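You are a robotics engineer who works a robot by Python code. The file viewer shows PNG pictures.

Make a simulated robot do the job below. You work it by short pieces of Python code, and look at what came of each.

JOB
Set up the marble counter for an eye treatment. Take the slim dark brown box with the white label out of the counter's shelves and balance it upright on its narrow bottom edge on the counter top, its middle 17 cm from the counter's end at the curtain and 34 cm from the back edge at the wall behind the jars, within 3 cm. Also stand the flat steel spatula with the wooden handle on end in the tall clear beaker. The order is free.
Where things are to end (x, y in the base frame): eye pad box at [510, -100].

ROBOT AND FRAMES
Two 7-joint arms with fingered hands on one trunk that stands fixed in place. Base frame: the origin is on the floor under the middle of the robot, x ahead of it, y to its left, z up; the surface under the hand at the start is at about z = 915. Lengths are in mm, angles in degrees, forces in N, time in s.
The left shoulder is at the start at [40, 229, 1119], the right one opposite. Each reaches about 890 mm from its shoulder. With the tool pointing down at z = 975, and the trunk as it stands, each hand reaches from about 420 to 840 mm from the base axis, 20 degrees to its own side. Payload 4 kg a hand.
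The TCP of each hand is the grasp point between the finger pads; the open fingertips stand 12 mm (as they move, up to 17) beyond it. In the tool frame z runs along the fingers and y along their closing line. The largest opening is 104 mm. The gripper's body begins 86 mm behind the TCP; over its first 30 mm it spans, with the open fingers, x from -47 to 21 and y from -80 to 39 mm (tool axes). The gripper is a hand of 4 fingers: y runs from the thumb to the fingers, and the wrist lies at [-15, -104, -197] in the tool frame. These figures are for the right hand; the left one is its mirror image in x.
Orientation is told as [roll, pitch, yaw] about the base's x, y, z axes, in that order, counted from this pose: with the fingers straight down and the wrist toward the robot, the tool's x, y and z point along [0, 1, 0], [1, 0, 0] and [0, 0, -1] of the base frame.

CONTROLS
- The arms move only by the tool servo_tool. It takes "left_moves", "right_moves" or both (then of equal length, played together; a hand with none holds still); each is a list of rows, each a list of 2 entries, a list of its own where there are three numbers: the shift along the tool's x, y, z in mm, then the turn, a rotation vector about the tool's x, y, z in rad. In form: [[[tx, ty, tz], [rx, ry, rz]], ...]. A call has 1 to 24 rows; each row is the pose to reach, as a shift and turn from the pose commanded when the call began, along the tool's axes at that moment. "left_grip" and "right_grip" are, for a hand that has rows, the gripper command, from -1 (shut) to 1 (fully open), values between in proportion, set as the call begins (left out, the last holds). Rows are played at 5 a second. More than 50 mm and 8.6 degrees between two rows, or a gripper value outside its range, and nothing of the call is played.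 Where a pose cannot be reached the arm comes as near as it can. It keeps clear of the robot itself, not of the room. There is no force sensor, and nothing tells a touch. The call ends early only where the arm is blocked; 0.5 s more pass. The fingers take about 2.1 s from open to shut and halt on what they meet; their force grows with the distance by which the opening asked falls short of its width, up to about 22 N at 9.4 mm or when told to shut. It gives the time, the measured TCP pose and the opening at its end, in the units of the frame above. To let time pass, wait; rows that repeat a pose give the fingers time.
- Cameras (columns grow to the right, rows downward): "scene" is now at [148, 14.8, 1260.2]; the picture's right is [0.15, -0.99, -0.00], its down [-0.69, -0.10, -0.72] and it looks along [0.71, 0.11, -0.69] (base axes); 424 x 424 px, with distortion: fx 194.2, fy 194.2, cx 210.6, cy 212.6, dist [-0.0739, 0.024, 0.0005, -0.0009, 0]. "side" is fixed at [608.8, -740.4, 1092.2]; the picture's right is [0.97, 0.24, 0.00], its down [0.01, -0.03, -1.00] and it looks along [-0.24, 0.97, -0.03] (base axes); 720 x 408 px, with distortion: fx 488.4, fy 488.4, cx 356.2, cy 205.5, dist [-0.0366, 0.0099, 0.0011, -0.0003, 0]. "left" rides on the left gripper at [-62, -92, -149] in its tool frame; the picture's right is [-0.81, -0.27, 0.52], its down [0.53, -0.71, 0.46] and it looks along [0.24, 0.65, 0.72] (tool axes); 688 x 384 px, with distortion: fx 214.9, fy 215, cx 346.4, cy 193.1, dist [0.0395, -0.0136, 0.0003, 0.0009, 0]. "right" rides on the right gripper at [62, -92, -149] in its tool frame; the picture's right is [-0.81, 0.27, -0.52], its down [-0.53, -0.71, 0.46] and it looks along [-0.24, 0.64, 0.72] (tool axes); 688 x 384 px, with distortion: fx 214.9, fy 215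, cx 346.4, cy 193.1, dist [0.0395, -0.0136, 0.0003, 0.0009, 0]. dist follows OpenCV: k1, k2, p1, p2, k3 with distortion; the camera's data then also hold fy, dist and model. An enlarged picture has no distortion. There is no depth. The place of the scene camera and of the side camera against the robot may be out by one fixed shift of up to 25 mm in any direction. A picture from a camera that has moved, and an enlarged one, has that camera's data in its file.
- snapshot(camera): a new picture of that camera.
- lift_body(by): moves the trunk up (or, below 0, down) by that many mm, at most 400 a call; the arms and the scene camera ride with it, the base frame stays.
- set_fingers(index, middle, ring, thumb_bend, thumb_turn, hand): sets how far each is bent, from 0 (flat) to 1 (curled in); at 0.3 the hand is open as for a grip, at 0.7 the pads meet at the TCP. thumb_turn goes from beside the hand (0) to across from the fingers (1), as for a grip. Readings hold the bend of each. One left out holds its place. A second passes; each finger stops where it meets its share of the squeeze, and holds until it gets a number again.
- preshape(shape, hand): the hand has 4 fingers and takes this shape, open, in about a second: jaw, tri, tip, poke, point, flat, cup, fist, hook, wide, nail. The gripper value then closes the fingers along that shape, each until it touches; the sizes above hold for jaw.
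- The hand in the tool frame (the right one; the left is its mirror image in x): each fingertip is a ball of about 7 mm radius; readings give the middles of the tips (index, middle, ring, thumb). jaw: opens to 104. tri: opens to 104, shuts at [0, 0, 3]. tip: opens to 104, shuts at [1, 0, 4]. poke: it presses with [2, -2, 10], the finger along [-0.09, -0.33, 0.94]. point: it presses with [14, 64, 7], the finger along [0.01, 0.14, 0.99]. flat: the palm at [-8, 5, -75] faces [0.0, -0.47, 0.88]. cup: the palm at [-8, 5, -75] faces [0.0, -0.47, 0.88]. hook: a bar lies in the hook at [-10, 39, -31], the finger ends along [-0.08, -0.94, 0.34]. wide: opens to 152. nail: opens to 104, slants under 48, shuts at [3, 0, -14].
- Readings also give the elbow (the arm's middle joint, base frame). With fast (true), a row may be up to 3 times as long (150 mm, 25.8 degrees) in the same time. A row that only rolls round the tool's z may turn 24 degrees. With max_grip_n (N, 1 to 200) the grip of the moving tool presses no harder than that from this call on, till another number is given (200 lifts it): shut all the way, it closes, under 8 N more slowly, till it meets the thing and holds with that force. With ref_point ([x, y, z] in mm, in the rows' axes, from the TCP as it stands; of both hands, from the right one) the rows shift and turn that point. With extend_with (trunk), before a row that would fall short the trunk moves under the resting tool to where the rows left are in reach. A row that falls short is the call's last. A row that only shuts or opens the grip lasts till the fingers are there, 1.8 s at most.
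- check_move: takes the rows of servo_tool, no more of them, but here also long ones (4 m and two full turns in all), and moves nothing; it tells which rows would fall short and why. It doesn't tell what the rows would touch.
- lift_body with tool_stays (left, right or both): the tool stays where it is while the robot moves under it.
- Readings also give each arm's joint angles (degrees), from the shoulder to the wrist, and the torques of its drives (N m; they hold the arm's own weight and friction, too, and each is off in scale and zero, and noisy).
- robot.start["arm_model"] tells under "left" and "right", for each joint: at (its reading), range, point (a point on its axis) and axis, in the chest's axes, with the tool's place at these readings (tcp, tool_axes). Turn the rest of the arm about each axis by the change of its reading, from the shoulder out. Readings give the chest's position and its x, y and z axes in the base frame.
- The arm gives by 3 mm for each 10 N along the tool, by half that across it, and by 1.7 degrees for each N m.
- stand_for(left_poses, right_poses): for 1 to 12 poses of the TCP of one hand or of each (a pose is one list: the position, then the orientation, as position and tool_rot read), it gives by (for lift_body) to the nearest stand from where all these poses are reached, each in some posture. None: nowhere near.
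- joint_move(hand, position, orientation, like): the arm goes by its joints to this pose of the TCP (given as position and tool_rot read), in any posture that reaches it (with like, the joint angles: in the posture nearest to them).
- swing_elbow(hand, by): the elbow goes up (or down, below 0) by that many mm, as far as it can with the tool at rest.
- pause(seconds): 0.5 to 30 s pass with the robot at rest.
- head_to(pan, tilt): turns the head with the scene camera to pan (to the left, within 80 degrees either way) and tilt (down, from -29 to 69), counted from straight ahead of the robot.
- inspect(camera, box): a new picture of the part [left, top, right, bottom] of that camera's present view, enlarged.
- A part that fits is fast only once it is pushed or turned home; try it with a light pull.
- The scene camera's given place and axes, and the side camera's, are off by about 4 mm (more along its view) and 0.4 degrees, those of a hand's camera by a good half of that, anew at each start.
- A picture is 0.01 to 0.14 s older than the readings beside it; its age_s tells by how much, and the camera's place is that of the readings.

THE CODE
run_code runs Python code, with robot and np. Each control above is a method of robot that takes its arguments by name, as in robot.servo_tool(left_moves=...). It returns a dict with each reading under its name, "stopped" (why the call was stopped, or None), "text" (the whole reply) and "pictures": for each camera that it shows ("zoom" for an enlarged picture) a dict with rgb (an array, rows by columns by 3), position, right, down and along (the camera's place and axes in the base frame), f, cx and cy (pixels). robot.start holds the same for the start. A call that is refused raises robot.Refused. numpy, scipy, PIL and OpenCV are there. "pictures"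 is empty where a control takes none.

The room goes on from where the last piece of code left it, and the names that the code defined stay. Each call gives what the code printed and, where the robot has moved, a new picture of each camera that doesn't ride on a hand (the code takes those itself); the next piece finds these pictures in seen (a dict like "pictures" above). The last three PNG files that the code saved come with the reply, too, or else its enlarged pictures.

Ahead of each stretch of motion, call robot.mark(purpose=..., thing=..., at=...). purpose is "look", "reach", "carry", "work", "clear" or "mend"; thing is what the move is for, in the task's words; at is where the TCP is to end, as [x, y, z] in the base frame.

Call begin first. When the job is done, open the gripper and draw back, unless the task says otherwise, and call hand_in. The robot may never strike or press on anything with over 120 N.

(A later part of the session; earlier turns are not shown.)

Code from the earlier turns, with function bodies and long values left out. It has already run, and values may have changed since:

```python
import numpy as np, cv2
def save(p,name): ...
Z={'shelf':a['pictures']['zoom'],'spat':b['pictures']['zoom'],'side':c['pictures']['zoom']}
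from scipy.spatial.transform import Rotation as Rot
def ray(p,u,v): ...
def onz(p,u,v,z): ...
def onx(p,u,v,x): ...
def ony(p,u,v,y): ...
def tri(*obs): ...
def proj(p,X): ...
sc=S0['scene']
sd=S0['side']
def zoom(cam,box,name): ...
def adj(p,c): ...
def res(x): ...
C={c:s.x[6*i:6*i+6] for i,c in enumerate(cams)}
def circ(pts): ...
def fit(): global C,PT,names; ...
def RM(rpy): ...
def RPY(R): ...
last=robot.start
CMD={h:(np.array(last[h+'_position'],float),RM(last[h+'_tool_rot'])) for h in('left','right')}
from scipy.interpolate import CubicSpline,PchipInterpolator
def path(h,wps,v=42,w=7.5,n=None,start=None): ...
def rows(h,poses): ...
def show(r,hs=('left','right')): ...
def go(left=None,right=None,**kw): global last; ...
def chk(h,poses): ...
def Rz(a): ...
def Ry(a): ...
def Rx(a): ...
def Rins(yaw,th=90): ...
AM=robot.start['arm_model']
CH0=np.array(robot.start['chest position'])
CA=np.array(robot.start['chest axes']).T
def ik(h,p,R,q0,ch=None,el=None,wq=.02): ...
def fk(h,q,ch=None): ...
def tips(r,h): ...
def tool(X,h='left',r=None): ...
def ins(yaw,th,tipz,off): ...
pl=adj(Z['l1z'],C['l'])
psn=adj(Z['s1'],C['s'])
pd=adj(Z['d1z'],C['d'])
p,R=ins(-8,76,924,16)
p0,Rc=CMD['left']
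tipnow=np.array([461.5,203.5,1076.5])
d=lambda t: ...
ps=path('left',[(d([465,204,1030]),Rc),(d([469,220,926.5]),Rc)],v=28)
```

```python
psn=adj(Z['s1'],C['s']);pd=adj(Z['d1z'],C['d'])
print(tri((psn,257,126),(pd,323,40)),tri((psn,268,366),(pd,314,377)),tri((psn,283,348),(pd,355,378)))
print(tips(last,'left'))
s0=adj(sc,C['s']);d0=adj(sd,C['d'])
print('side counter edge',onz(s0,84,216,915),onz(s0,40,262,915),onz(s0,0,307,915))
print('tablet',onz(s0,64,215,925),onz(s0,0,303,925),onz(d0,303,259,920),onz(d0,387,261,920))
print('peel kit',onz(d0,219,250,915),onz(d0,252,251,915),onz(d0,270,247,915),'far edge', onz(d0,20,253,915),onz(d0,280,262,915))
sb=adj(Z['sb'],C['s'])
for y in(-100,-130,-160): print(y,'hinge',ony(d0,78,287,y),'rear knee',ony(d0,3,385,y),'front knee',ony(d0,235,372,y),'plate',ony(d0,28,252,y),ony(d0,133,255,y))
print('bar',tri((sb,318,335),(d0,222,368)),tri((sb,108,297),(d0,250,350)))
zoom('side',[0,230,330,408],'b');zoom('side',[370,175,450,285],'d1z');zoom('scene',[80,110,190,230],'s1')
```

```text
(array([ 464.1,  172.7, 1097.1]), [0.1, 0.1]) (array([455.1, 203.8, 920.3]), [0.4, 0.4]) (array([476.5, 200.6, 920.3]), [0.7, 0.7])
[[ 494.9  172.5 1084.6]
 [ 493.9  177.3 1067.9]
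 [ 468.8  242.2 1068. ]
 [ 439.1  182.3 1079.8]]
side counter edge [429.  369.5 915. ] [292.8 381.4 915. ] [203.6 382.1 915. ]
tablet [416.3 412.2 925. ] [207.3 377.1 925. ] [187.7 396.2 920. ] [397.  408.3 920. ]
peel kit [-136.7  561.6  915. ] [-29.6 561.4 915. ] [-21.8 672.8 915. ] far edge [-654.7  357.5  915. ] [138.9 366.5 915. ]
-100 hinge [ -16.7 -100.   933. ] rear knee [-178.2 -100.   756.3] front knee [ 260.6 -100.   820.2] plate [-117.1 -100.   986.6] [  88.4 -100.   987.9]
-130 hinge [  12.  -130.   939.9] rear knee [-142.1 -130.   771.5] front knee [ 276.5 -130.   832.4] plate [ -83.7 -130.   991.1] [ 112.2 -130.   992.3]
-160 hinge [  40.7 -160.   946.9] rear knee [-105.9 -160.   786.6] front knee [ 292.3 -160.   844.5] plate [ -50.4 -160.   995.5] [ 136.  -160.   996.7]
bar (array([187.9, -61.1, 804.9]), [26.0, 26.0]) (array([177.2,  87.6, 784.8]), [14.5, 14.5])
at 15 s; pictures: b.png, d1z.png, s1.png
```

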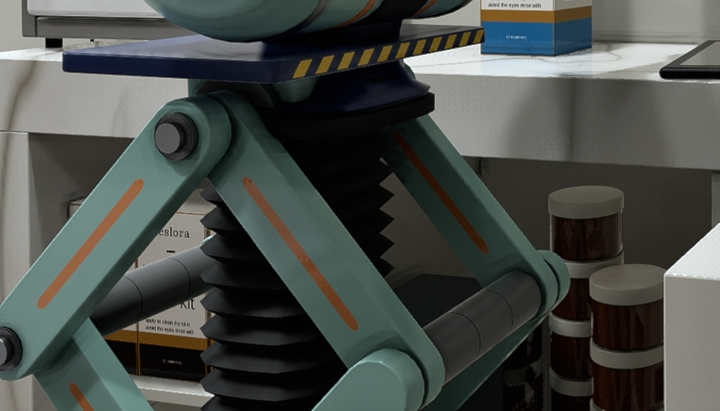

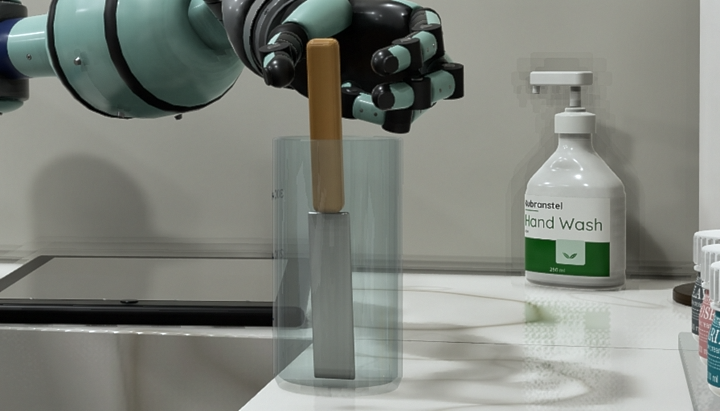

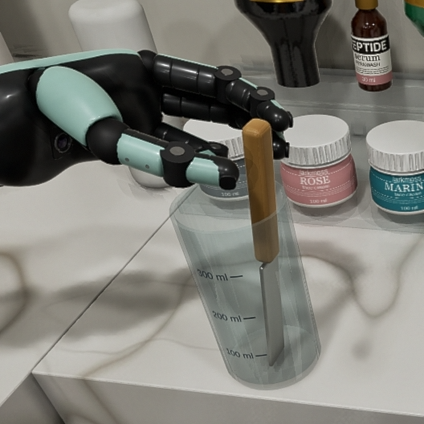

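```python
print('curtain foot',[onz(s0,u,v,10) for u,v in((345,275),(380,293),(420,308))])
BOXES={'slab':([429,-267,815],[850,900,916]),'leg':([428,-268,0],[850,-164,815]),'lwall':([440,345,0],[850,400,815]),
'shelf':([455,-164,430],[850,345,452]),'side':([-900,372,0],[430,900,930]),'beaker':([430,160,915],[503,240,1100]),
'jars':([645,-240,915],[850,360,992]),'bottles':([745,-220,915],[850,320,1212]),'peel':([-145,555,915],[-15,680,1100])}
def dbox(p,b):
    lo,hi=np.array(b[0]),np.array(b[1]);d=np.maximum(lo-p,p-hi)
    return np.linalg.norm(np.maximum(d,0))+min(d.max(),0)
def dseg(p,a,b):
    a=np.array(a,float);b=np.array(b,float);t=np.clip((p-a)@(b-a)/((b-a)@(b-a)),0,1);return np.linalg.norm(p-a-t*(b-a))
def dbody(p,L):
    hh=172-L/4;kx=np.sqrt(242**2-hh**2);top=937-L
    pp=np.array([p[0],max(abs(p[1])-100,0),p[2]])
    d=min(dseg(pp,[5+a,0,top-i*hh],[5+b,0,top-(i+1)*hh]) for i,(a,b) in enumerate([(0,kx),(kx,0),(0,kx),(kx,0)]))-36
    d=min(d,dbox(p,([-105,-120,970-L],[108,120,995-L])),dseg(p,[15,-60,1100-L],[15,60,1100-L])-125,np.linalg.norm(p-[60,0,1310-L])-110)
    return d
def spheres(h,q,L):
    p,R,pts=fk(h,q,CH0-[0,0,L]);s,e,w=pts[1],pts[3],pts[5];m=1 if h=='right' else -1
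    S=[('up1',s+(e-s)*.3,62),('up2',s+(e-s)*.5,50),('up3',s+(e-s)*.75,28),('elbow',e,56),('fa',e+(w-e)*.3,28),('bulb1',e+(w-e)*.55,60),('bulb2',e+(w-e)*.7,58),('wrist',w,50)]
    return S+hand(h,p,R)
def hand(h,p,R):
    m=1 if h=='right' else -1
    return [(n,p+R@np.array([m*a[0],a[1],a[2]]),r_) for n,a,r_ in [('fl',(-15,-60,-140),40),('palm',(-12,5,-95),35),('kn',(-12,45,-50),32),('f1',(6,59,3),11),('f3',(-28,60,0),11),('th',(0,-60,2),11),('th2',(0,-55,-55),15),('cam',(66,-100,-158),22)]]
def clear(h,q,L):
    S=spheres(h,q,L)
    a=min((dbox(c,b)-r_,n,k) for n,c,r_ in S for k,b in BOXES.items())
    b=min((dbody(c,L)-r_,n) for n,c,r_ in S[2:])
    return (round(a[0]),a[1],a[2]),(round(b[0]),b[1])
def Rinv(psi,phi):
    c,s_=np.cos(np.radians(phi)),np.sin(np.radians(phi));return Rz(psi)@np.array([[-s_,0,-c],[0,1,0],[c,0,-s_]]).T
def Rhs(psi,phi): return Rinv(psi,phi)@Rz(180)
def sim(h,poses,L,q=None,every=1):
    q=np.array(last[h+'_joint angles']) if q is None else q
    for i,(p,R) in enumerate(poses):
        q,e,pts=ik(h,p,R,q,CH0-[0,0,L])
        if i%every==0 or i==len(poses)-1: print(i,np.round(p),np.round(q),'e%.0f'%e,'elb',np.round(pts[3]),clear(h,q,L))
    return q
L=170
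st=(CMD['right'][0]-[0,0,L],CMD['right'][1])
print('inverted');sim('right',path('right',[([400,-200,1020],Rinv(-10,70)),([340,-170,830],Rinv(35,45)),([390,-60,660],Rinv(30,35)),([500,50,600],Rinv(5,35)),([620,64,550],Rinv(0,35))],start=st),L,every=2)
L=260
st=(CMD['right'][0]-[0,0,L-60],CMD['right'][1])
print('handshake');sim('right',path('right',[([380,-200,960],Rhs(90,60)),([360,-150,760],Rhs(80,45)),([420,0,660],Rhs(45,35)),([520,60,600],Rhs(5,35)),([620,64,550],Rhs(0,35))],start=st),L,every=2);
```

```text
curtain foot [array([ 915.6, -850.5,   10. ]), array([  807.4, -1046.3,    10. ]), array([  739.1, -1256. ,    10. ])]
inverted
0 [ 637. -107. 1081.] [ 116.   19.  -71.   64. -106.   97. -140.] e0 elb [ 352. -313. 1098.] ((31, 'kn', 'bottles'), (220, 'up3'))
2 [ 587. -133. 1079.] [ 114.   29.  -66.   79. -100.   97. -148.] e0 elb [ 338. -372. 1081.] ((73, 'f1', 'jars'), (238, 'up3'))
4 [ 539. -157. 1073.] [ 111.   37.  -62.   91.  -93.   97. -157.] e0 elb [ 319. -417. 1062.] ((83, 'f3', 'jars'), (251, 'up3'))
6 [ 493. -176. 1063.] [ 108.   45.  -57.  100.  -85.   96. -167.] e0 elb [ 298. -452. 1042.] ((107, 'f3', 'jars'), (225, 'cam'))
8 [ 451. -191. 1049.] [  90.   37.  -27.  110.  -90.  113. -172.] e12 elb [ 336. -426.  969.] ((119, 'th', 'slab'), (203, 'cam'))
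10 [ 416. -199. 1031.] [  85.   37.  -21.  120.  -83.  115. -172.] e36 elb [ 333. -430.  949.] ((102, 'f1', 'slab'), (178, 'cam'))
12 [ 389. -199. 1008.] [  82.   37.  -16.  129.  -78.  115. -172.] e61 elb [ 335. -427.  933.] ((97, 'f3', 'slab'), (158, 'cam'))
14 [ 370. -195.  971.] [  76.   33.  -10.  139.  -74.  115. -172.] e88 elb [ 341. -413.  905.] ((96, 'f3', 'slab'), (144, 'palm'))
16 [ 354. -189.  924.] [  73.   29.   -7.  144.  -69.  115. -172.] e119 elb [ 351. -391.  885.] ((91, 'elbow', 'slab'), (120, 'palm'))
18 [ 341. -176.  856.] [  71.   24.  -13.  144.  -68.  115. -172.] e169 elb [ 361. -363.  869.] ((62, 'elbow', 'slab'), (99, 'kn'))
20 [ 346. -150.  780.] [ 129.   62. -147.  144. -164.   -0. -172.] e75 elb [ 206. -525. 1038.] ((21, 'th', 'leg'), (142, 'f1'))
22 [ 364. -108.  713.] [ 125.   54. -147.  144. -164.    8. -172.] e39 elb [ 244. -498. 1048.] ((26, 'th', 'leg'), (106, 'kn'))
24 [392. -57. 657.] [ 107.   46. -135.  135. -164.   13. -172.] e48 elb [ 302. -462.  999.] ((41, 'fl', 'leg'), (98, 'kn'))
26 [436.   3. 628.] [  88.   37. -117.  127. -164.   30. -172.] e41 elb [ 341. -416.  919.] ((23, 'bulb1', 'slab'), (79, 'cam'))
28 [497.  49. 602.] [  77.   27. -107.  113. -164.   41. -172.] e35 elb [ 361. -359.  862.] ((-4, 'bulb1', 'leg'), (93, 'cam'))
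30 [570.  61. 570.] [  74.   21. -106.   96. -164.   34. -172.] e32 elb [ 368. -322.  844.] ((-43, 'bulb1', 'leg'), (151, 'cam'))
32 [620.  64. 550.] [  73.   16. -107.   82. -164.   26. -172.] e28 elb [ 372. -297.  837.] ((-48, 'bulb1', 'leg'), (169, 'bulb1'))
handshake
0 [ 633. -109. 1051.] [ 122.   13.  -70.   49. -106.  100. -145.] e0 elb [ 338. -278. 1045.] ((35, 'kn', 'bottles'), (202, 'up3'))
2 [ 557. -142. 1045.] [ 119.   29.  -64.   76.  -98.  105. -131.] e0 elb [ 322. -370. 1019.] ((45, 'f3', 'jars'), (237, 'up3'))
4 [ 481. -171. 1028.] [ 115.   42.  -57.   96.  -89.  105. -119.] e0 elb [ 292. -440.  987.] ((93, 'f3', 'slab'), (254, 'cam'))
6 [ 409. -194.  994.] [ 110.   56.  -50.  115.  -79.   99. -108.] e0 elb [ 242. -503.  945.] ((55, 'f3', 'slab'), (208, 'cam'))
8 [ 372. -196.  923.] [  99.   74.  -48.  133.  -77.   81. -101.] e0 elb [ 163. -554.  894.] ((-14, 'f3', 'slab'), (181, 'cam'))
10 [ 364. -179.  843.] [ 94.  83. -60. 144. -85.  64. -96.] e9 elb [ 115. -568.  877.] ((-15, 'kn', 'slab'), (178, 'cam'))
12 [ 360. -152.  764.] [100.  83. -87. 144. -96.  49. -93.] e47 elb [ 120. -567.  871.] ((-40, 'kn', 'leg'), (193, 'th'))
14 [375. -92. 711.] [  94.   65.  -96.  144. -133.   52.  -54.] e74 elb [ 222. -529.  863.] ((-33, 'palm', 'leg'), (162, 'th'))
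16 [402. -28. 678.] [  89.   24. -108.  144. -162.  108.   -5.] e36 elb [ 377. -341.  837.] ((34, 'elbow', 'slab'), (57, 'wrist'))
18 [432.  13. 649.] [  92.   11. -115.  136. -154.  115.   16.] e0 elb [ 395. -266.  854.] ((-22, 'elbow', 'slab'), (62, 'wrist'))
20 [459.  37. 632.] [  97.   -3. -117.  121. -136.  115.   31.] e0 elb [ 393. -186.  879.] ((-20, 'elbow', 'slab'), (77, 'wrist'))
22 [498.  56. 612.] [  94.  -11. -117.  101. -127.  115.   33.] e0 elb [ 385. -138.  863.] ((-12, 'elbow', 'slab'), (87, 'wrist'))
24 [570.  63. 574.] [  89.  -15. -121.   77. -128.  107.   25.] e0 elb [ 375. -112.  829.] ((-2, 'elbow', 'slab'), (128, 'wrist'))
26 [620.  64. 550.] [  84.  -19. -123.   61. -130.  100.   19.] e0 elb [366. -95. 805.] ((8, 'elbow', 'slab'), (128, 'up3'))
at 15 s; pictures: none, as the robot has not moved
```

```python
q=np.array(last['left_joint angles']);print(fk('left',q,last['chest position'])[0],fk('left',q,last['chest position'])[2][[1,3,5]],last['left_elbow'],proj(d0,[last['left_elbow'],fk('left',q,last['chest position'])[2][3]]))
rng=np.random.default_rng(0)
def enum(h,p,R,L,n=40):
    lo,hi=np.array(AM[h]['range']).T;out=[]
    for i in range(n):
        q,e,pts=ik(h,np.array(p,float),R,rng.uniform(lo,hi)*.8,CH0-[0,0,L],wq=.003)
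        if e<2:
            c=clear(h,q,L);out.append((min(c[0][0],c[1][0]),np.round(q),np.round(pts[3]),c))
    out.sort(key=lambda a:-a[0])
    for o in out[:7]: print('  ',o[1:])
for L in (170,260):
    print('inv',L);enum('right',[620,64,550],Rinv(0,30),L)
print('hs',300);enum('right',[620,64,550],Rhs(0,30),300)
print('left hs',170);enum('left',[620,64,550],Rinv(0,30),170)
zoom('side',[240,130,400,230],'a');
```

```text
[ 468.2  182.2 1079.9] [[  55.   229.  1118.5]
 [ 129.6  565.8 1095.1]
 [ 390.9  388.1 1120.1]] [115.5, 563.6, 1096.6] [[298.9 188.5]
 [303.8 189.1]]
inv 170
   (array([ 20.,  -0., -33.,  84.,  22., -35., -83.]), array([ 191., -211.,  632.]), ((31, 'bulb2', 'leg'), (19, 'elbow')))
   (array([  20.,   -1.,  -32.,   84., -157.,   36.,   94.]), array([ 187., -205.,  630.]), ((33, 'bulb2', 'leg'), (13, 'elbow')))
   (array([ 20.,  -1., -32.,  84.,  23., -36., -86.]), array([ 187., -204.,  630.]), ((33, 'bulb2', 'leg'), (12, 'elbow')))
   (array([ 34.,  13., -57.,  84.,  12., -29., -46.]), array([ 251., -281.,  670.]), ((3, 'bulb2', 'leg'), (69, 'bulb1')))
   (array([ 16.,  -8., -24.,  84.,  24., -39., -97.]), array([ 170., -171.,  628.]), ((44, 'bulb2', 'leg'), (-19, 'elbow')))
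   (array([ 51.,  19., -84.,  84.,  -5., -28.,  -5.]), array([ 313., -313.,  737.]), ((-24, 'bulb1', 'leg'), (105, 'bulb1')))
   (array([ 52.,  19., -85.,  84.,  -6., -28.,  -2.]), array([ 316., -313.,  741.]), ((-25, 'bulb1', 'leg'), (107, 'bulb1')))
inv 260
   (array([  25.,   -0.,  -33.,   96., -161.,   49.,  104.]), array([ 213., -212.,  553.]), ((27, 'bulb2', 'leg'), (21, 'elbow')))
   (array([  30.,    6.,  -41.,   96., -161.,   46.,  115.]), array([ 237., -248.,  567.]), ((14, 'bulb2', 'leg'), (52, 'bulb1')))
   (array([  24.,   -1.,  -31.,   96., -161.,   50.,  102.]), array([ 209., -204.,  551.]), ((29, 'bulb2', 'leg'), (13, 'elbow')))
   (array([ 30.,   7., -42.,  96.,  19., -46., -63.]), array([ 239., -252.,  569.]), ((12, 'bulb2', 'leg'), (54, 'bulb1')))
   (array([ 30.,   7., -42.,  96.,  19., -46., -64.]), array([ 239., -251.,  569.]), ((12, 'bulb2', 'leg'), (54, 'bulb1')))
   (array([ 33.,  10., -46.,  96.,  19., -45., -58.]), array([ 251., -266.,  578.]), ((7, 'bulb2', 'leg'), (62, 'bulb1')))
   (array([  34.,   11.,  -48.,   96., -162.,   44.,  124.]), array([ 254., -271.,  581.]), ((5, 'bulb2', 'leg'), (64, 'bulb1')))
hs 300
   (array([  60.,  -12.,  -82.,   66.,   -7., -114.,  172.]), array([ 337., -130.,  652.]), ((41, 'elbow', 'leg'), (68, 'elbow')))
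   (array([  60.,  -12.,  -82.,   66.,   -7., -114.,  172.]), array([ 337., -130.,  652.]), ((41, 'elbow', 'leg'), (68, 'elbow')))
   (array([  72.,  -12.,  -98.,   66., -164.,  113.,    5.]), array([ 362., -130.,  705.]), ((18, 'elbow', 'leg'), (123, 'elbow')))
   (array([  85.,  -16., -117.,   66.,   42., -106., -161.]), array([ 372., -110.,  770.]), ((17, 'elbow', 'slab'), (135, 'up3')))
   (array([  74.,  -12., -101.,   66.,   21., -112., -172.]), array([ 365., -128.,  716.]), ((16, 'elbow', 'leg'), (128, 'bulb1')))
   (array([  75.,  -12., -103.,   66.,   23., -112., -171.]), array([ 367., -127.,  722.]), ((16, 'elbow', 'leg'), (130, 'bulb1')))
   (array([  74.,  -12., -101.,   66.,   21., -112., -172.]), array([ 365., -128.,  716.]), ((16, 'elbow', 'leg'), (128, 'bulb1')))
left hs 170
   (array([  41.,    5.,  -73.,   73.,  -25., -101.,  172.]), array([284., 229., 691.]), ((63, 'f3', 'shelf'), (66, 'elbow')))
   (array([  56.,    6.,  -96.,   73.,   -1., -104., -172.]), array([335., 236., 748.]), ((60, 'elbow', 'slab'), (94, 'bulb1')))
   (array([  56.,    6.,  -96.,   73.,   -1., -104., -172.]), array([335., 236., 748.]), ((60, 'elbow', 'slab'), (94, 'bulb1')))
   (array([  56.,    6.,  -96.,   73.,   -1., -104., -172.]), array([335., 236., 748.]), ((60, 'elbow', 'slab'), (94, 'bulb1')))
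   (array([  56.,    6.,  -96.,   73.,   -1., -104., -172.]), array([335., 236., 748.]), ((60, 'elbow', 'slab'), (94, 'bulb1')))
   (array([  56.,    6.,  -96.,   73.,   -1., -104., -172.]), array([335., 236., 748.]), ((60, 'elbow', 'slab'), (94, 'bulb1')))
   (array([  56.,    6.,  -96.,   73.,   -1., -104., -172.]), array([335., 236., 748.]), ((60, 'elbow', 'slab'), (94, 'bulb1')))
at 15 s; pictures: a.png
```

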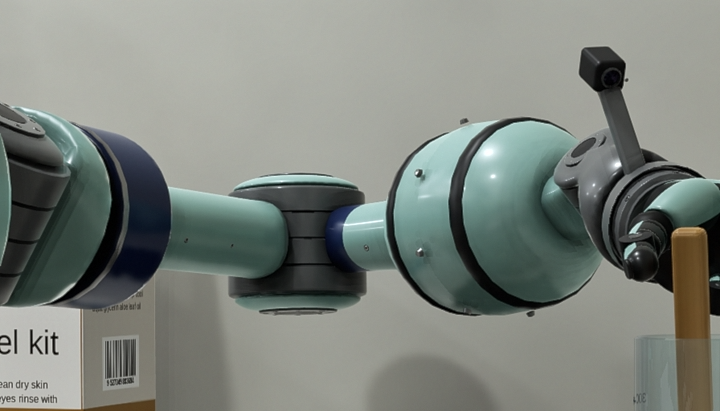

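```python
import time
AXs={h:np.array(AM[h]['axis'])/np.linalg.norm(AM[h]['axis'],axis=1)[:,None] for h in AM}
PTs={h:np.array(AM[h]['point']) for h in AM};ATs={h:np.array(AM[h]['at']) for h in AM}
def skew(a): return np.array([[0,-a[2],a[1]],[a[2],0,-a[0]],[-a[1],a[0],0]])
Ks={h:np.array([skew(a) for a in AXs[h]]) for h in AM};K2={h:Ks[h]@Ks[h] for h in AM}
LIM=np.array(AM['left']['range']).T
def fkb(h,q,L):  # batch
    n=len(q);R=np.tile(CA@CA,(n,1,1));t=np.tile(CA@(CH0-[0,0,L]),(n,1));a=np.radians(q-ATs[h]);P=[];A=[]
    for i in range(7):
        p=PTs[h][i];P.append(R@p+t);A.append(R@AXs[h][i])
        Ri=np.eye(3)+np.sin(a[:,i])[:,None,None]*Ks[h][i]+(1-np.cos(a[:,i]))[:,None,None]*K2[h][i]
        t=t+np.einsum('nij,nj->ni',R,p-Ri@p);R=R@Ri
    return R@np.array(AM[h]['tcp'])+t,R@np.array(AM[h]['tool_axes']).T,np.stack(P,1),np.stack(A,1)
def step(h,q,p,R,L,it=3):
    for k in range(it):
        P,Q,pts,A=fkb(h,q,L)
        E=R@Q.transpose(0,2,1);w=.5*np.stack([E[:,2,1]-E[:,1,2],E[:,0,2]-E[:,2,0],E[:,1,0]-E[:,0,1]],1)
        e=np.concatenate([p-P,250*w],1)
        J=np.concatenate([np.cross(A,P[:,None]-pts),250*A],2).transpose(0,2,1)
        dq=np.einsum('nji,nj->ni',J,np.linalg.solve(J@J.transpose(0,2,1)+25*np.eye(6),e[...,None])[...,0])
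        q=q+np.degrees(dq)
    return q,np.linalg.norm(e,axis=1)
HS=[((-15,-60,-140),40),((-12,5,-95),35),((-12,45,-50),32),((6,59,3),11),((-28,60,0),11),((0,-60,2),11),((0,-55,-55),15),((66,-100,-158),22)]
BL=np.array([b[0] for b in BOXES.values()],float);BH=np.array([b[1] for b in BOXES.values()],float)
def dsegb(p,a,b):
    a=np.array(a,float);b=np.array(b,float);t=np.clip((p-a)@(b-a)/((b-a)@(b-a)),0,1);return np.linalg.norm(p-a-t[...,None]*(b-a),axis=-1)
def dboxb(p,lo,hi):
    d=np.maximum(lo-p,p-hi);return np.linalg.norm(np.maximum(d,0),axis=-1)+np.minimum(d.max(-1),0)
def clearb(h,q,L,extra=()):
    P,Q,pts,A=fkb(h,q,L);s_,e,w=pts[:,1],pts[:,3],pts[:,5];m=np.array([1 if h=='right' else -1,1,1])
    c=[s_+(e-s_)*.3,s_+(e-s_)*.5,s_+(e-s_)*.75,e,e+(w-e)*.3,e+(w-e)*.55,e+(w-e)*.7,w]+[P+Q@(np.array(a)*m) for a,_ in HS]+[P+Q@np.array(a,float) for a,_ in extra]
    r_=np.array([62,50,28,52,28,60,58,50]+[b for _,b in HS]+[b for _,b in extra]);c=np.stack(c,1)
    de=dboxb(c[:,:,None],BL,BH).min(2)-r_
    hh=172-L/4;kx=np.sqrt(242**2-hh**2);top=937-L
    pp=c.copy();pp[...,1]=np.maximum(abs(c[...,1])-100,0)
    d=np.min([dsegb(pp,[5+a,0,top-i*hh],[5+b,0,top-(i+1)*hh]) for i,(a,b) in enumerate([(0,kx),(kx,0),(0,kx)])],0)-36
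    d=np.min([d,dboxb(c,np.array([-105,-120,970-L]),np.array([108,120,995-L])),dsegb(c,[15,-60,1100-L],[15,60,1100-L])-125,np.linalg.norm(c-[60,0,1310-L],axis=-1)-110],0)-r_
    return de,d[:,2:]
def Rb(v): # psi,phi,roll -> batch
    return Rot.from_euler('ZYX',np.stack([v[...,0],v[...,1],v[...,2]],-1).reshape(-1,3),degrees=True).as_matrix().reshape(v.shape[:-1]+(3,3))@Rinv(0,0)
def par(p,R): return np.r_[p,Rot.from_matrix(R@Rinv(0,0).T).as_euler('ZYX',degrees=True)]
print(par(*CMD['left']))
def rollout(q0,segs,extra=(),verbose=False):
    # segs: list of (W[n,k,6],L,N) or ('lift',L0,L1)
    n=len(segs[0][0]) if not isinstance(segs[0][0],str) else 1
    q=np.tile(q0,(n,1)).astype(float);cost=np.zeros(n)
    def pen(q,L,e=0):
        de,db=clearb('left',q,L,extra);lim=np.minimum(q-LIM[0],LIM[1]-q)
        c=(np.maximum(0,np.r_[[65]*8,[40]*(de.shape[1]-8)]-de)**2).sum(1)+.7*(np.maximum(0,45-db)**2).sum(1)+6*(np.maximum(0,14-lim)**2).sum(1)
        return c,de,db
    for sg in segs:
        if isinstance(sg[0],str):
            for L in np.linspace(sg[1],sg[2],6):
                c,de,db=pen(q,L);cost+=c
                if verbose: print('lift',L,'env',round(de[0].min()),de[0].argmin(),'body',round(db[0].min()),db[0].argmin()+2)
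            continue
        W,L,N=sg;k=W.shape[1];V=PchipInterpolator(np.arange(k),W,axis=1)(np.linspace(0,k-1,N+1)[1:]);RR=Rb(V[...,3:]);prev=W[:,0]
        for i in range(N):
            q2,e=step('left',q,V[:,i,:3],RR[:,i],L);c,de,db=pen(q2,L)
            cost+=c+20*e**2+.5*((q2-q)**2).sum(1)+.02*((V[:,i,:3]-prev[:,:3])**2).sum(1);q=q2;prev=V[:,i]
            if verbose: print(np.round(V[0,i]),np.round(q[0]),np.round(fkb('left',q,L)[2][0,3]),'env',round(de[0].min()),de[0].argmin(),'body',round(db[0].min()),db[0].argmin()+2)
    return cost,q
def cem(f,x0,s0,n=300,it=40):
    x=np.array(x0,float);Cv=np.diag(np.array(s0,float)**2);best=(1e18,x)
    for k in range(it):
        X=rng.multivariate_normal(x,Cv,n);X[0]=best[1];c=f(X);o=np.argsort(c)[:n//6]
        if c[o[0]]<best[0]: best=(c[o[0]],X[o[0]].copy())
        D=X[o]-x;Cv=.7*Cv+.3*(D.T@D/len(o));x=X[o].mean(0)
    return best
qL=np.array(last['left_joint angles']);cur=par(*CMD['left'])
LL=150
def mk(X):
    n=len(X);T=lambda a:np.tile(np.array(a,float),(n,1,1));X=X.reshape(n,-1,6)
    W1=np.concatenate([T([cur,cur+[0,30,75,0,0,0]]),X[:,:3]],1)
    W2=np.concatenate([X[:,2:],T([[530,64,590,0,32,0],[620,64,555,0,32,0]])],1)
    return [(W1,0,20),('lift',0,LL),(W2,LL,16)]
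x0=np.array([[400,50,1150,-95,20,0],[330,-130,1000,-95,30,0],[340,-130,850,-90,30,0],[420,-60,660,-55,32,0],[470,30,630,-20,32,0]],float).ravel()
BL[5]=[430,165,915];BH[5]=[503,240,1050]
BL=np.vstack([BL,[453,165,1040]]);BH=np.vstack([BH,[475,190,1100]])
t0=time.time()
best=cem(lambda X:rollout(qL,mk(X))[0],x0,[30,40,40,12,10,12]*5,n=240,it=45);print(time.time()-t0,best[0],best[1].reshape(-1,6))
rollout(qL,mk(best[1][None]),verbose=True);
```

```text
[ 470.1  182.4 1077.5  -98.    14.    -3.7]
47.02714800834656 17765.24458388814 [[ 422.8   15.3 1110.6 -110.    53.4   26. ]
 [ 340.1 -104.5 1089.7  -97.4   57.5   64.2]
 [ 254.2 -234.3  833.  -125.6   44.    -5.1]
 [ 411.5  -99.5  617.8  -70.3   61.9   -9.4]
 [ 604.2  -28.   557.7  -25.5   46.    12.4]]
[ 470.  197. 1102.  -98.   14.   -4.] [ 63.  82. -56. 120. 138. -31.  36.] [ 125.  567. 1100.] env 21 10 body 280 2
[ 470.  206. 1123.  -98.   14.   -4.] [ 65.  83. -55. 119. 138. -34.  38.] [ 123.  568. 1105.] env 38 12 body 280 2
[ 470.  210. 1139.  -98.   14.   -4.] [ 67.  83. -54. 118. 138. -36.  40.] [ 124.  568. 1107.] env 47 12 body 280 2
[ 470.  212. 1149.  -98.   14.   -4.] [ 68.  83. -53. 118. 137. -37.  42.] [ 125.  568. 1109.] env 50 12 body 280 2
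[ 470.  212. 1152.  -98.   14.   -4.] [ 69.  82. -53. 118. 137. -38.  42.] [ 126.  567. 1109.] env 51 12 body 280 2
[ 467.  197. 1149.  -99.   18.   -2.] [ 71.  80. -53. 119. 132. -39.  44.] [ 138.  565. 1107.] env 45 12 body 280 2
[ 459.  157. 1140. -102.   27.    4.] [ 75.  74. -54. 121. 120. -42.  47.] [ 172.  554. 1103.] env 36 10 body 267 13
[ 448.  106. 1129. -106.   38.   11.] [ 80.  66. -57. 123. 109. -47.  48.] [ 220.  533. 1103.] env 40 10 body 248 13
[ 435.   55. 1119. -109.   48.   19.] [ 84.  56. -59. 124. 101. -51.  46.] [ 267.  502. 1108.] env 60 9 body 210 15
[ 423.   15. 1111. -110.   53.   26.] [ 85.  50. -61. 124.  97. -51.  43.] [ 298.  475. 1109.] env 68 8 body 184 15
[ 409.  -12. 1106. -109.   55.   34.] [ 85.  46. -62. 126.  94. -49.  40.] [ 313.  458. 1105.] env 76 8 body 167 15
[ 393.  -36. 1103. -106.   56.   44.] [ 84.  43. -63. 127.  90. -47.  37.] [ 325.  443. 1102.] env 75 6 body 150 15
[ 376.  -59. 1100. -102.   57.   54.] [ 85.  40. -64. 129.  86. -45.  35.] [ 337.  428. 1100.] env 71 6 body 133 15
[ 358.  -81. 1096.  -99.   57.   61.] [ 85.  36. -65. 131.  81. -44.  37.] [ 349.  410. 1101.] env 71 6 body 117 15
[ 340. -104. 1090.  -97.   57.   64.] [ 85.  32. -67. 132.  73. -45.  42.] [ 361.  388. 1100.] env 66 5 body 102 15
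[ 323. -130. 1070.  -99.   57.   61.] [ 83.  27. -70. 134.  63. -47.  52.] [ 373.  361. 1086.] env 59 5 body 88 15
[ 306. -155. 1030. -103.   55.   52.] [ 77.  22. -73. 136.  49. -51.  64.] [ 377.  332. 1046.] env 48 5 body 63 15
[ 289. -181.  974. -109.   52.   37.] [ 66.  17. -78. 135.  36. -56.  74.] [365. 301. 984.] env 37 3 body 47 15
[ 272. -208.  906. -116.   48.   18.] [ 55.  12. -82. 130.  27. -59.  83.] [336. 274. 922.] env 41 3 body 51 15
[ 254. -234.  833. -126.   44.   -5.] [ 46.   8. -84. 121.  26. -62.  91.] [302. 246. 877.] env 74 3 body 78 13
lift 0.0 env 74 3 body 78 13
lift 30.0 env 74 3 body 73 13
lift 60.0 env 74 3 body 68 13
lift 90.0 env 74 3 body 62 5
lift 120.0 env 74 3 body 53 5
lift 150.0 env 74 3 body 44 5
[ 290. -194.  763. -111.   52.   -8.] [ 53.   3. -75. 131.  26. -92. 103.] [329. 218. 761.] env 50 10 body 48 7
[ 329. -158.  701.  -97.   57.   -9.] [ 49.   7. -81. 129.  15. -98. 110.] [314. 239. 741.] env 29 11 body 54 13
[ 369. -126.  651.  -83.   61.   -9.] [  46.    9.  -83.  123.    8. -101.  117.] [299. 253. 727.] env 36 11 body 48 5
[412. -99. 618. -70.  62.  -9.] [  43.   10.  -81.  116.    4. -103.  122.] [290. 258. 718.] env 62 3 body 37 5
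[466. -79. 595. -58.  60.  -6.] [ 43.  10. -79. 108.   0. -99. 127.] [288. 262. 716.] env 38 13 body 39 5
[530. -62. 576. -46.  56.   2.] [ 44.  11. -79.  98.  -5. -91. 131.] [291. 263. 719.] env 35 15 body 50 5
[582. -46. 563. -35.  51.   9.] [ 44.   9. -79.  87. -12. -85. 137.] [294. 253. 721.] env 42 15 body 61 5
[604. -28. 558. -26.  46.  12.] [ 43.   7. -79.  81. -18. -86. 143.] [291. 242. 718.] env 47 15 body 62 5
[593.  -2. 563. -17.  42.  10.] [ 41.   7. -77.  82. -23. -94. 150.] [280. 242. 707.] env 60 15 body 48 5
[567.  28. 574.  -9.  37.   6.] [  37.    8.  -75.   87.  -27. -103.  157.] [264. 247. 695.] env 73 3 body 29 5
[542.  53. 585.  -2.  33.   2.] [  34.    9.  -73.   92.  -30. -111.  163.] [249. 253. 685.] env 67 3 body 13 5
[530.  64. 590.   0.  32.   0.] [  33.    9.  -72.   94.  -31. -114.  165.] [243. 256. 681.] env 63 15 body 6 5
[536.  64. 588.   0.  32.   0.] [  33.    9.  -72.   92.  -31. -113.  166.] [245. 255. 682.] env 65 3 body 10 5
[553.  64. 581.   0.  32.   0.] [  34.    8.  -71.   88.  -30. -110.  166.] [250. 249. 685.] env 71 3 body 21 5
[582.  64. 570.   0.  32.   0.] [  36.    6.  -70.   81.  -29. -105.  167.] [259. 239. 691.] env 75 7 body 40 5
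[620.  64. 555.   0.  32.   0.] [ 39.   3. -69.  71. -28. -98. 169.] [273. 220. 701.] env 68 12 body 58 3
at 15 s; pictures: none, as the robot has not moved
```

```python
def interp(W,N):
    n,k,_=W.shape;Q=Rot.from_matrix(Rb(W[...,3:]).reshape(-1,3,3)).as_quat().reshape(n,k,4)
    for i in range(1,k): Q[:,i]*=np.sign((Q[:,i]*Q[:,i-1]).sum(1))[:,None]
    V=PchipInterpolator(np.arange(k),np.concatenate([W[...,:3],Q],2),axis=1)(np.linspace(0,k-1,N+1))
    return V[...,:3],Rot.from_quat(V[...,3:].reshape(-1,4)).as_matrix().reshape(n,N+1,3,3)
def rollout(q0,segs,extra=(),verbose=False):
    n=[len(s_[0]) for s_ in segs if not isinstance(s_[0],str)][0]
    q=np.tile(q0,(n,1)).astype(float);cost=np.zeros(n)
    def pen(q,L,e=0):
        de,db=clearb('left',q,L,extra);lim=np.minimum(q-LIM[0],LIM[1]-q)
        c=(np.maximum(0,np.r_[[65]*8,[45]*(de.shape[1]-8)]-de)**2).sum(1)+.7*(np.maximum(0,50-db)**2).sum(1)+6*(np.maximum(0,14-lim)**2).sum(1)
        return c,de,db
    for sg in segs:
        if isinstance(sg[0],str):
            for L in np.linspace(sg[1],sg[2],5):
                c,de,db=pen(q,L);cost+=c
                if verbose: print('lift',L,'env',round(de[0].min()),de[0].argmin(),'body',round(db[0].min()),db[0].argmin()+2)
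            continue
        W,L,N=sg;V,RR=interp(W,N)
        for i in range(1,N+1):
            q2,e=step('left',q,V[:,i],RR[:,i],L,2);c,de,db=pen(q2,L)
            ang=3-np.einsum('nij,nij->n',RR[:,i],RR[:,i-1])
            cost+=c+5*e**2+.5*((q2-q)**2).sum(1)+.06*((V[:,i]-V[:,i-1])**2).sum(1)+1.5*3283*ang;q=q2
            if verbose: print(np.round(par(V[0,i],RR[0,i])),np.round(q[0]),np.round(fkb('left',q,L)[2][0,3]),'env',round(de[0].min()),de[0].argmin(),'body',round(db[0].min()),db[0].argmin()+2)
    return cost,q
print('left inv');enum('left',[620,64,555],Rhs(0,32),150,25)
def mk(X):
    n=len(X);T=lambda a:np.tile(np.array(a,float),(n,1,1));X=X.reshape(n,-1,6)
    W1=np.concatenate([T([cur,cur+[0,20,85,0,8,0]]),X[:,:3]],1)
    W2=np.concatenate([X[:,2:],T([[520,64,595,0,32,180],[620,64,555,0,32,180]])],1)
    return [(W1,0,20),('lift',0,LL),(W2,LL,12)]
x0=np.array([[400,50,1130,-90,50,40],[330,-150,1000,-70,55,100],[320,-170,830,-70,40,140],[400,-40,650,-35,35,170]],float).ravel()
t0=time.time()
best=cem(lambda X:rollout(qL,mk(X))[0],x0,[30,40,40,12,10,20]*4,n=240,it=55);print(time.time()-t0,best[0],best[1].reshape(-1,6))
rollout(qL,mk(best[1][None]),verbose=True);
```

```text
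left inv
   (array([  14.,    5.,  -16.,   91.,   43.,  -44., -107.]), array([157., 252., 639.]), ((64, 'elbow', 'side'), (61, 'elbow')))
   (array([  15.,   10.,  -22.,   91., -137.,   40.,   80.]), array([165., 278., 645.]), ((38, 'elbow', 'side'), (73, 'bulb1')))
   (array([  15.,   11.,  -22.,   91.,   43.,  -40., -100.]), array([166., 282., 645.]), ((34, 'elbow', 'side'), (75, 'bulb1')))
   (array([ 18.,  16., -29.,  91.,  43., -36., -92.]), array([177., 309., 655.]), ((7, 'elbow', 'side'), (87, 'bulb1')))
   (array([  12.,   -6.,   -4.,   91., -140.,   52.,   61.]), array([147., 194., 637.]), ((85, 'f1', 'shelf'), (4, 'elbow')))
   (array([  20.,   19.,  -34.,   91., -138.,   33.,   94.]), array([187., 327., 665.]), ((-11, 'elbow', 'side'), (97, 'bulb1')))
   (array([ 22.,  22., -38.,  91.,  41., -30., -81.]), array([194., 340., 673.]), ((-24, 'elbow', 'side'), (103, 'bulb1')))
42.235586643218994 141611.25475693477 [[ 402.4  -53.7 1174.  -103.6   25.8  -17.4]
 [ 373.2 -219.4 1072.7  -64.4   50.4   55.8]
 [ 352.9 -186.5  981.   -48.9   57.5  129.3]
 [ 351.8  -75.9  759.2  -34.6   62.7  135.9]]
[ 470.  192. 1101.  -98.   16.   -3.] [ 65.  82. -57. 121. 134. -31.  38.] [ 128.  567. 1100.] env 22 10 body 280 2
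[ 470.  198. 1123.  -97.   18.   -2.] [ 68.  82. -56. 120. 131. -34.  42.] [ 129.  567. 1105.] env 40 13 body 280 2
[ 470.  201. 1141.  -97.   19.   -2.] [ 71.  81. -55. 119. 128. -38.  47.] [ 134.  566. 1109.] env 47 12 body 280 2
[ 470.  202. 1155.  -98.   21.   -3.] [ 74.  80. -54. 118. 126. -42.  50.] [ 140.  564. 1111.] env 51 12 body 280 2
[ 470.  202. 1162.  -98.   22.   -4.] [ 76.  79. -54. 118. 124. -45.  53.] [ 145.  563. 1113.] env 55 12 body 280 2
[ 464.  182. 1166.  -99.   23.   -6.] [ 79.  77. -54. 120. 119. -46.  61.] [ 159.  559. 1114.] env 48 12 body 280 2
[ 450.  132. 1169. -100.   24.   -9.] [ 84.  71. -57. 124. 109. -48.  77.] [ 192.  546. 1119.] env 44 12 body 255 13
[ 432.   65. 1172. -102.   25.  -13.] [ 91.  61. -60. 128.  98. -51.  96.] [ 242.  519. 1132.] env 60 10 body 224 13
[ 415.   -1. 1173. -103.   26.  -16.] [ 96.  50. -64. 130.  88. -54. 112.] [ 293.  477. 1152.] env 95 9 body 190 7
[ 402.  -54. 1174. -104.   26.  -17.] [ 99.  41. -67. 129.  81. -57. 123.] [ 328.  434. 1168.] env 129 6 body 154 7
[ 395.  -97. 1167. -102.   29.  -13.] [101.  33. -70. 129.  72. -59. 129.] [ 352.  393. 1183.] env 118 5 body 125 7
[ 389. -141. 1148.  -97.   36.   -2.] [104.  24. -76. 128.  60. -63. 131.] [ 370.  342. 1202.] env 116 5 body 94 7
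[ 383. -180. 1122.  -87.   44.   17.] [107.  15. -82. 127.  47. -69. 130.] [ 380.  287. 1219.] env 119 3 body 74 7
[ 378. -209. 1096.  -74.   49.   38.] [110.   7. -89. 127.  37. -73. 126.] [ 381.  241. 1232.] env 107 3 body 74 7
[ 373. -219. 1073.  -64.   50.   56.] [111.   3. -95. 127.  29. -74. 123.] [ 379.  218. 1237.] env 106 3 body 64 7
[ 369. -219. 1054.  -59.   51.   69.] [112.   3. -99. 128.  23. -72. 119.] [ 378.  214. 1239.] env 108 3 body 58 7
[ 364. -217. 1035.  -55.   52.   83.] [ 113.    3. -103.  129.   18.  -66.  113.] [ 376.  217. 1244.] env 113 3 body 52 15
[ 360. -212. 1017.  -52.   53.   98.] [ 115.    4. -108.  130.   13.  -58.  107.] [ 373.  226. 1252.] env 99 13 body 52 15
[ 356. -203.  999.  -50.   55.  113.] [ 118.    6. -112.  129.    9.  -46.  100.] [ 368.  238. 1264.] env 85 13 body 63 15
[ 353. -187.  981.  -49.   58.  129.] [ 121.    8. -117.  128.    6.  -31.   93.] [ 359.  250. 1281.] env 71 13 body 84 15
lift 0.0 env 71 13 body 84 15
lift 37.5 env 62 13 body 83 15
lift 75.0 env 48 12 body 83 15
lift 112.5 env 43 12 body 82 15
lift 150.0 env 44 12 body 82 15
[ 352. -162.  920.  -46.   58.  129.] [ 139.   14. -115.  130.   20.  -22.   96.] [ 291.  284. 1212.] env 52 12 body 74 15
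[ 352. -135.  862.  -43.   60.  130.] [ 131.   15. -118.  135.   14.  -32.   95.] [ 322.  291. 1175.] env 37 12 body 65 15
[ 352. -106.  809.  -39.   61.  132.] [ 124.   16. -123.  139.    8.  -38.   93.] [ 345.  301. 1138.] env 35 12 body 70 15
[352. -76. 759. -35.  63. 136.] [ 117.   18. -128.  141.    1.  -42.   91.] [ 360.  314. 1101.] env 42 12 body 84 15
[372. -37. 710. -22.  60. 150.] [ 113.   20. -136.  140.   -7.  -46.   85.] [ 368.  327. 1071.] env 47 5 body 74 15
[420.   9. 662.  -8.  50. 167.] [ 108.   21. -145.  134.  -18.  -52.   78.] [ 374.  335. 1039.] env 35 5 body 37 15
[476.  48. 621.  -2.  38. 177.] [ 102.   21. -151.  125.  -29.  -56.   72.] [ 379.  338. 1004.] env 18 5 body 57 15
[520.  64. 595.   0.  32. 180.] [  98.   20. -152.  115.  -34.  -55.   72.] [381. 335. 981.] env -1 5 body 93 7
[550.  64. 580.   0.  32. 180.] [  96.   20. -152.  108.  -36.  -51.   76.] [383. 330. 969.] env -18 5 body 116 7
[577.  64. 567.   0.  32. 180.] [  94.   19. -151.  101.  -39.  -47.   79.] [384. 325. 957.] env -33 5 body 139 7
[601.  64. 558.   0.  32. 180.] [  92.   18. -149.   95.  -41.  -43.   83.] [385. 321. 948.] env -39 5 body 160 7
[620.  64. 555.   0.  32. 180.] [  91.   17. -149.   91.  -43.  -40.   85.] [386. 317. 942.] env -38 5 body 178 7
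at 15 s; pictures: none, as the robot has not moved
```

```python
def boxpts(phi,inv,d=130,h=180,gz=120,gx=35):
    R=(Rhs if inv else Rinv)(0,phi)
    return [(R.T@np.array([x-gx,0,z-gz]),21) for x in (20,d-20) for z in (35,h-20)]
def mk(X,LL,phi):
    n=len(X);T=lambda a:np.tile(np.array(a,float),(n,1,1));X=X.reshape(n,-1,6)
    W1=np.concatenate([T([cur,cur+[0,20,85,0,8,0]]),X[:,:3]],1)
    W2=np.concatenate([X[:,2:],T([[560,62,600,-4,phi,0],[617,64,570,0,phi,0]])],1)
    return [(W1,0,16),('lift',0,LL),(W2,LL,12)]
x0=np.array([[422,15,1130,-105,45,10],[330,-120,1060,-100,50,30],[290,-220,830,-110,45,0],[410,-90,650,-65,50,0],[500,20,620,-25,45,0]],float).ravel()
RES={}
for LL,phi in ((100,45),(170,45)):
    best=cem(lambda X:rollout(qL,mk(X,LL,phi))[0],x0,[25,30,30,10,8,12]*5,n=180,it=40);print(LL,phi,best[0],best[1].reshape(-1,6));RES[LL,phi]=best
    rollout(qL,mk(best[1][None],LL,phi),verbose=True);
```

```text
100 45 23975.382725838783 [[ 443.4   39.3 1100.5 -102.3   52.    23. ]
 [ 324.5 -110.5  974.7 -103.8   66.3   44.7]
 [ 290.  -199.   814.3 -106.1   50.9   -0.5]
 [ 375.9 -113.6  685.8  -73.6   60.5   -2. ]
 [ 528.2  -46.8  626.3  -25.7   51.7   23.6]]
[ 470.  194. 1113.  -97.   15.   -4.] [ 67.  82. -57. 121. 132. -32.  43.] [ 128.  567. 1104.] env 30 12 body 280 2
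[ 470.  200. 1140.  -97.   17.   -5.] [ 71.  82. -55. 120. 129. -37.  49.] [ 132.  566. 1109.] env 44 12 body 280 2
[ 470.  202. 1157.  -98.   19.   -4.] [ 74.  80. -54. 119. 127. -41.  52.] [ 139.  565. 1112.] env 51 12 body 280 2
[ 470.  202. 1162.  -98.   22.   -4.] [ 76.  79. -54. 118. 125. -45.  53.] [ 145.  563. 1113.] env 55 12 body 280 2
[ 468.  184. 1157.  -99.   27.   -0.] [ 78.  76. -54. 119. 119. -46.  53.] [ 162.  558. 1112.] env 52 12 body 280 2
[ 462.  140. 1142. -101.   36.    7.] [ 80.  70. -56. 122. 110. -47.  52.] [ 197.  544. 1109.] env 46 10 body 266 13
[ 454.   87. 1122. -102.   45.   16.] [ 83.  62. -59. 125.  98. -49.  53.] [ 241.  521. 1109.] env 47 9 body 229 15
[ 443.   39. 1100. -102.   52.   23.] [ 85.  54. -63. 127.  89. -50.  53.] [ 278.  493. 1109.] env 54 8 body 195 15
[ 421.   -1. 1076. -103.   57.   29.] [ 85.  48. -66. 129.  81. -51.  54.] [ 305.  467. 1106.] env 58 8 body 166 15
[ 385.  -41. 1045. -104.   62.   36.] [ 85.  42. -70. 133.  72. -52.  56.] [ 331.  436. 1100.] env 70 6 body 138 15
[ 348.  -79. 1010. -104.   65.   42.] [ 83.  34. -75. 136.  62. -54.  60.] [ 355.  397. 1087.] env 60 5 body 96 15
[ 324. -111.  975. -104.   66.   45.] [ 80.  27. -79. 137.  52. -56.  64.] [ 370.  360. 1064.] env 49 5 body 69 15
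[ 312. -137.  938. -105.   65.   40.] [ 75.  22. -83. 136.  41. -60.  70.] [ 374.  328. 1029.] env 46 5 body 57 15
[ 301. -161.  899. -107.   63.   29.] [ 67.  17. -86. 134.  30. -65.  80.] [364. 299. 981.] env 36 3 body 52 15
[ 293. -182.  858. -108.   58.   15.] [ 57.  13. -88. 130.  19. -71.  91.] [339. 275. 927.] env 39 3 body 63 15
[ 290. -199.  814. -106.   51.   -1.] [ 46.  10. -88. 125.   9. -76. 104.] [298. 257. 874.] env 52 10 body 65 13
lift 0.0 env 52 10 body 65 13
lift 25.0 env 52 10 body 59 13
lift 50.0 env 52 10 body 54 13
lift 75.0 env 52 10 body 50 13
lift 100.0 env 53 10 body 44 5
[ 312. -168.  763.  -96.   54.   -3.] [ 48.   6. -82. 131.  11. -96. 109.] [308. 238. 785.] env 40 10 body 46 7
[ 341. -140.  719.  -85.   57.   -4.] [ 45.   9. -84. 128.   4. -99. 114.] [294. 252. 771.] env 27 11 body 53 5
[ 376. -114.  686.  -74.   61.   -2.] [  43.   10.  -84.  123.    0. -101.  117.] [287. 261. 765.] env 48 9 body 42 5
[428. -91. 661. -55.  61.   9.] [  43.   11.  -85.  115.   -6. -101.  121.] [287. 265. 766.] env 46 9 body 38 5
[489. -71. 641. -36.  57.  22.] [ 44.  10. -86. 104. -14. -98. 126.] [289. 260. 767.] env 47 15 body 37 5
[528. -47. 626. -26.  52.  24.] [ 43.   9. -85.  96. -19. -97. 133.] [285. 256. 763.] env 31 15 body 38 5
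[541.  -7. 616. -18.  48.  16.] [  39.   10.  -80.   93.  -21. -101.  142.] [272. 258. 752.] env 35 15 body 36 5
[550.  39. 608.  -9.  46.   6.] [  36.    9.  -73.   90.  -21. -106.  152.] [259. 256. 741.] env 33 15 body 40 5
[560.  62. 600.  -4.  45.   0.] [  35.    8.  -68.   86.  -20. -107.  157.] [256. 249. 739.] env 35 15 body 50 5
[576.  63. 590.  -3.  45.  -1.] [  36.    6.  -67.   81.  -20. -104.  159.] [261. 238. 742.] env 43 15 body 62 5
[595.  64. 580.  -1.  45.  -1.] [  37.    4.  -66.   74.  -19. -101.  160.] [268. 224. 747.] env 43 6 body 66 3
[617.  64. 570.  -0.  45.  -0.] [ 39.   1. -66.  66. -19. -97. 161.] [277. 207. 756.] env 42 5 body 61 3
170 45 26632.79494676592 [[ 439.8   28.3 1086.7 -108.5   55.3   21.6]
 [ 338.1  -88.4  977.7 -101.8   70.2   49.2]
 [ 292.1 -208.5  839.7 -111.6   49.4    0.1]
 [ 356.  -125.6  639.6  -82.    58.9   -2.9]
 [ 498.6  -77.7  621.9  -38.    53.3   16.8]]
[ 470.  194. 1114.  -97.   15.   -4.] [ 67.  82. -57. 121. 132. -32.  44.] [ 128.  567. 1104.] env 30 12 body 280 2
[ 470.  200. 1141.  -97.   17.   -5.] [ 71.  82. -55. 120. 129. -37.  49.] [ 132.  566. 1109.] env 45 12 body 280 2
[ 470.  202. 1157.  -97.   19.   -4.] [ 74.  80. -54. 119. 127. -41.  52.] [ 138.  565. 1112.] env 51 12 body 280 2
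[ 470.  202. 1162.  -98.   22.   -4.] [ 76.  79. -54. 118. 125. -45.  53.] [ 145.  563. 1113.] env 55 12 body 280 2
[ 468.  182. 1155. -100.   28.   -0.] [ 78.  76. -54. 118. 120. -47.  52.] [ 165.  557. 1111.] env 50 12 body 280 2
[ 461.  133. 1136. -104.   37.    6.] [ 80.  68. -56. 121. 111. -49.  50.] [ 207.  539. 1107.] env 41 10 body 264 13
[ 451.   75. 1111. -107.   48.   14.] [ 83.  59. -60. 123. 101. -51.  48.] [ 256.  510. 1106.] env 43 9 body 229 15
[ 440.   28. 1087. -109.   55.   22.] [ 85.  51. -63. 124.  92. -53.  47.] [ 293.  480. 1106.] env 47 8 body 197 15
[ 420.   -4. 1063. -108.   61.   29.] [ 85.  46. -67. 127.  85. -53.  47.] [ 313.  458. 1104.] env 55 8 body 172 15
[ 391.  -33. 1036. -106.   65.   37.] [ 85.  41. -70. 131.  77. -53.  47.] [ 331.  436. 1099.] env 63 6 body 145 15
[ 361.  -60. 1008. -103.   69.   45.] [ 84.  36. -74. 135.  68. -55.  50.] [ 349.  409. 1091.] env 60 5 body 107 15
[ 338.  -88.  978. -102.   70.   49.] [ 81.  30. -78. 136.  59. -57.  55.] [ 364.  377. 1074.] env 50 5 body 81 15
[ 323. -118.  946. -104.   69.   44.] [ 77.  24. -81. 136.  48. -60.  63.] [ 372.  344. 1044.] env 42 5 body 66 15
[ 309. -148.  913. -110.   65.   31.] [ 70.  19. -84. 134.  38. -64.  74.] [ 369.  312. 1000.] env 41 3 body 60 15
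[ 299. -178.  877. -113.   58.   15.] [ 60.  14. -85. 130.  27. -68.  86.] [350. 282. 946.] env 33 3 body 65 15
[ 292. -208.  840. -112.   49.    0.] [ 49.  10. -85. 125.  17. -71.  99.] [313. 256. 889.] env 48 10 body 82 13
lift 0.0 env 48 10 body 82 13
lift 42.5 env 48 10 body 72 13
lift 85.0 env 48 10 body 63 13
lift 127.5 env 48 10 body 55 13
lift 170.0 env 49 10 body 49 13
[ 306. -177.  747. -102.   53.   -3.] [ 54.   5. -77. 133.  22. -95. 106.] [335. 229. 748.] env 41 10 body 42 7
[ 328. -149.  675.  -92.   56.   -4.] [ 49.  10. -84. 131.  11. -96. 112.] [311. 257. 720.] env 31 11 body 39 13
[ 356. -126.  640.  -82.   59.   -3.] [ 47.  11. -85. 127.   5. -99. 116.] [301. 265. 710.] env 33 11 body 39 5
[ 400. -109.  632.  -67.   60.    4.] [  47.   11.  -85.  122.    1. -101.  118.] [303. 264. 712.] env 56 3 body 41 5
[455. -96. 627. -51.  57.  13.] [  48.   10.  -84.  115.   -5. -101.  122.] [307. 261. 716.] env 35 13 body 45 5
[499. -78. 622. -38.  53.  17.] [  48.    9.  -83.  108.  -10. -102.  127.] [306. 256. 714.] env 38 13 body 47 5
[523. -31. 615. -25.  49.  12.] [  45.   10.  -79.  104.  -15. -108.  136.] [294. 258. 703.] env 33 15 body 43 5
[542.  30. 608. -12.  46.   4.] [  41.   10.  -72.  101.  -17. -114.  147.] [281. 261. 691.] env 31 15 body 47 5
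[560.  62. 600.  -4.  45.   0.] [  40.    9.  -67.   96.  -17. -116.  152.] [279. 257. 688.] env 35 15 body 60 5
[579.  63. 591.  -2.  45.  -0.] [  41.    7.  -66.   89.  -17. -113.  153.] [284. 246. 692.] env 44 15 body 72 5
[598.  64. 581.  -1.  45.  -0.] [  42.    6.  -65.   83.  -17. -110.  155.] [289. 235. 696.] env 54 15 body 79 3
[617.  64. 570.   0.  45.   0.] [  43.    4.  -65.   77.  -16. -106.  155.] [294. 225. 700.] env 59 6 body 75 3
at 15 s; pictures: none, as the robot has not moved
```

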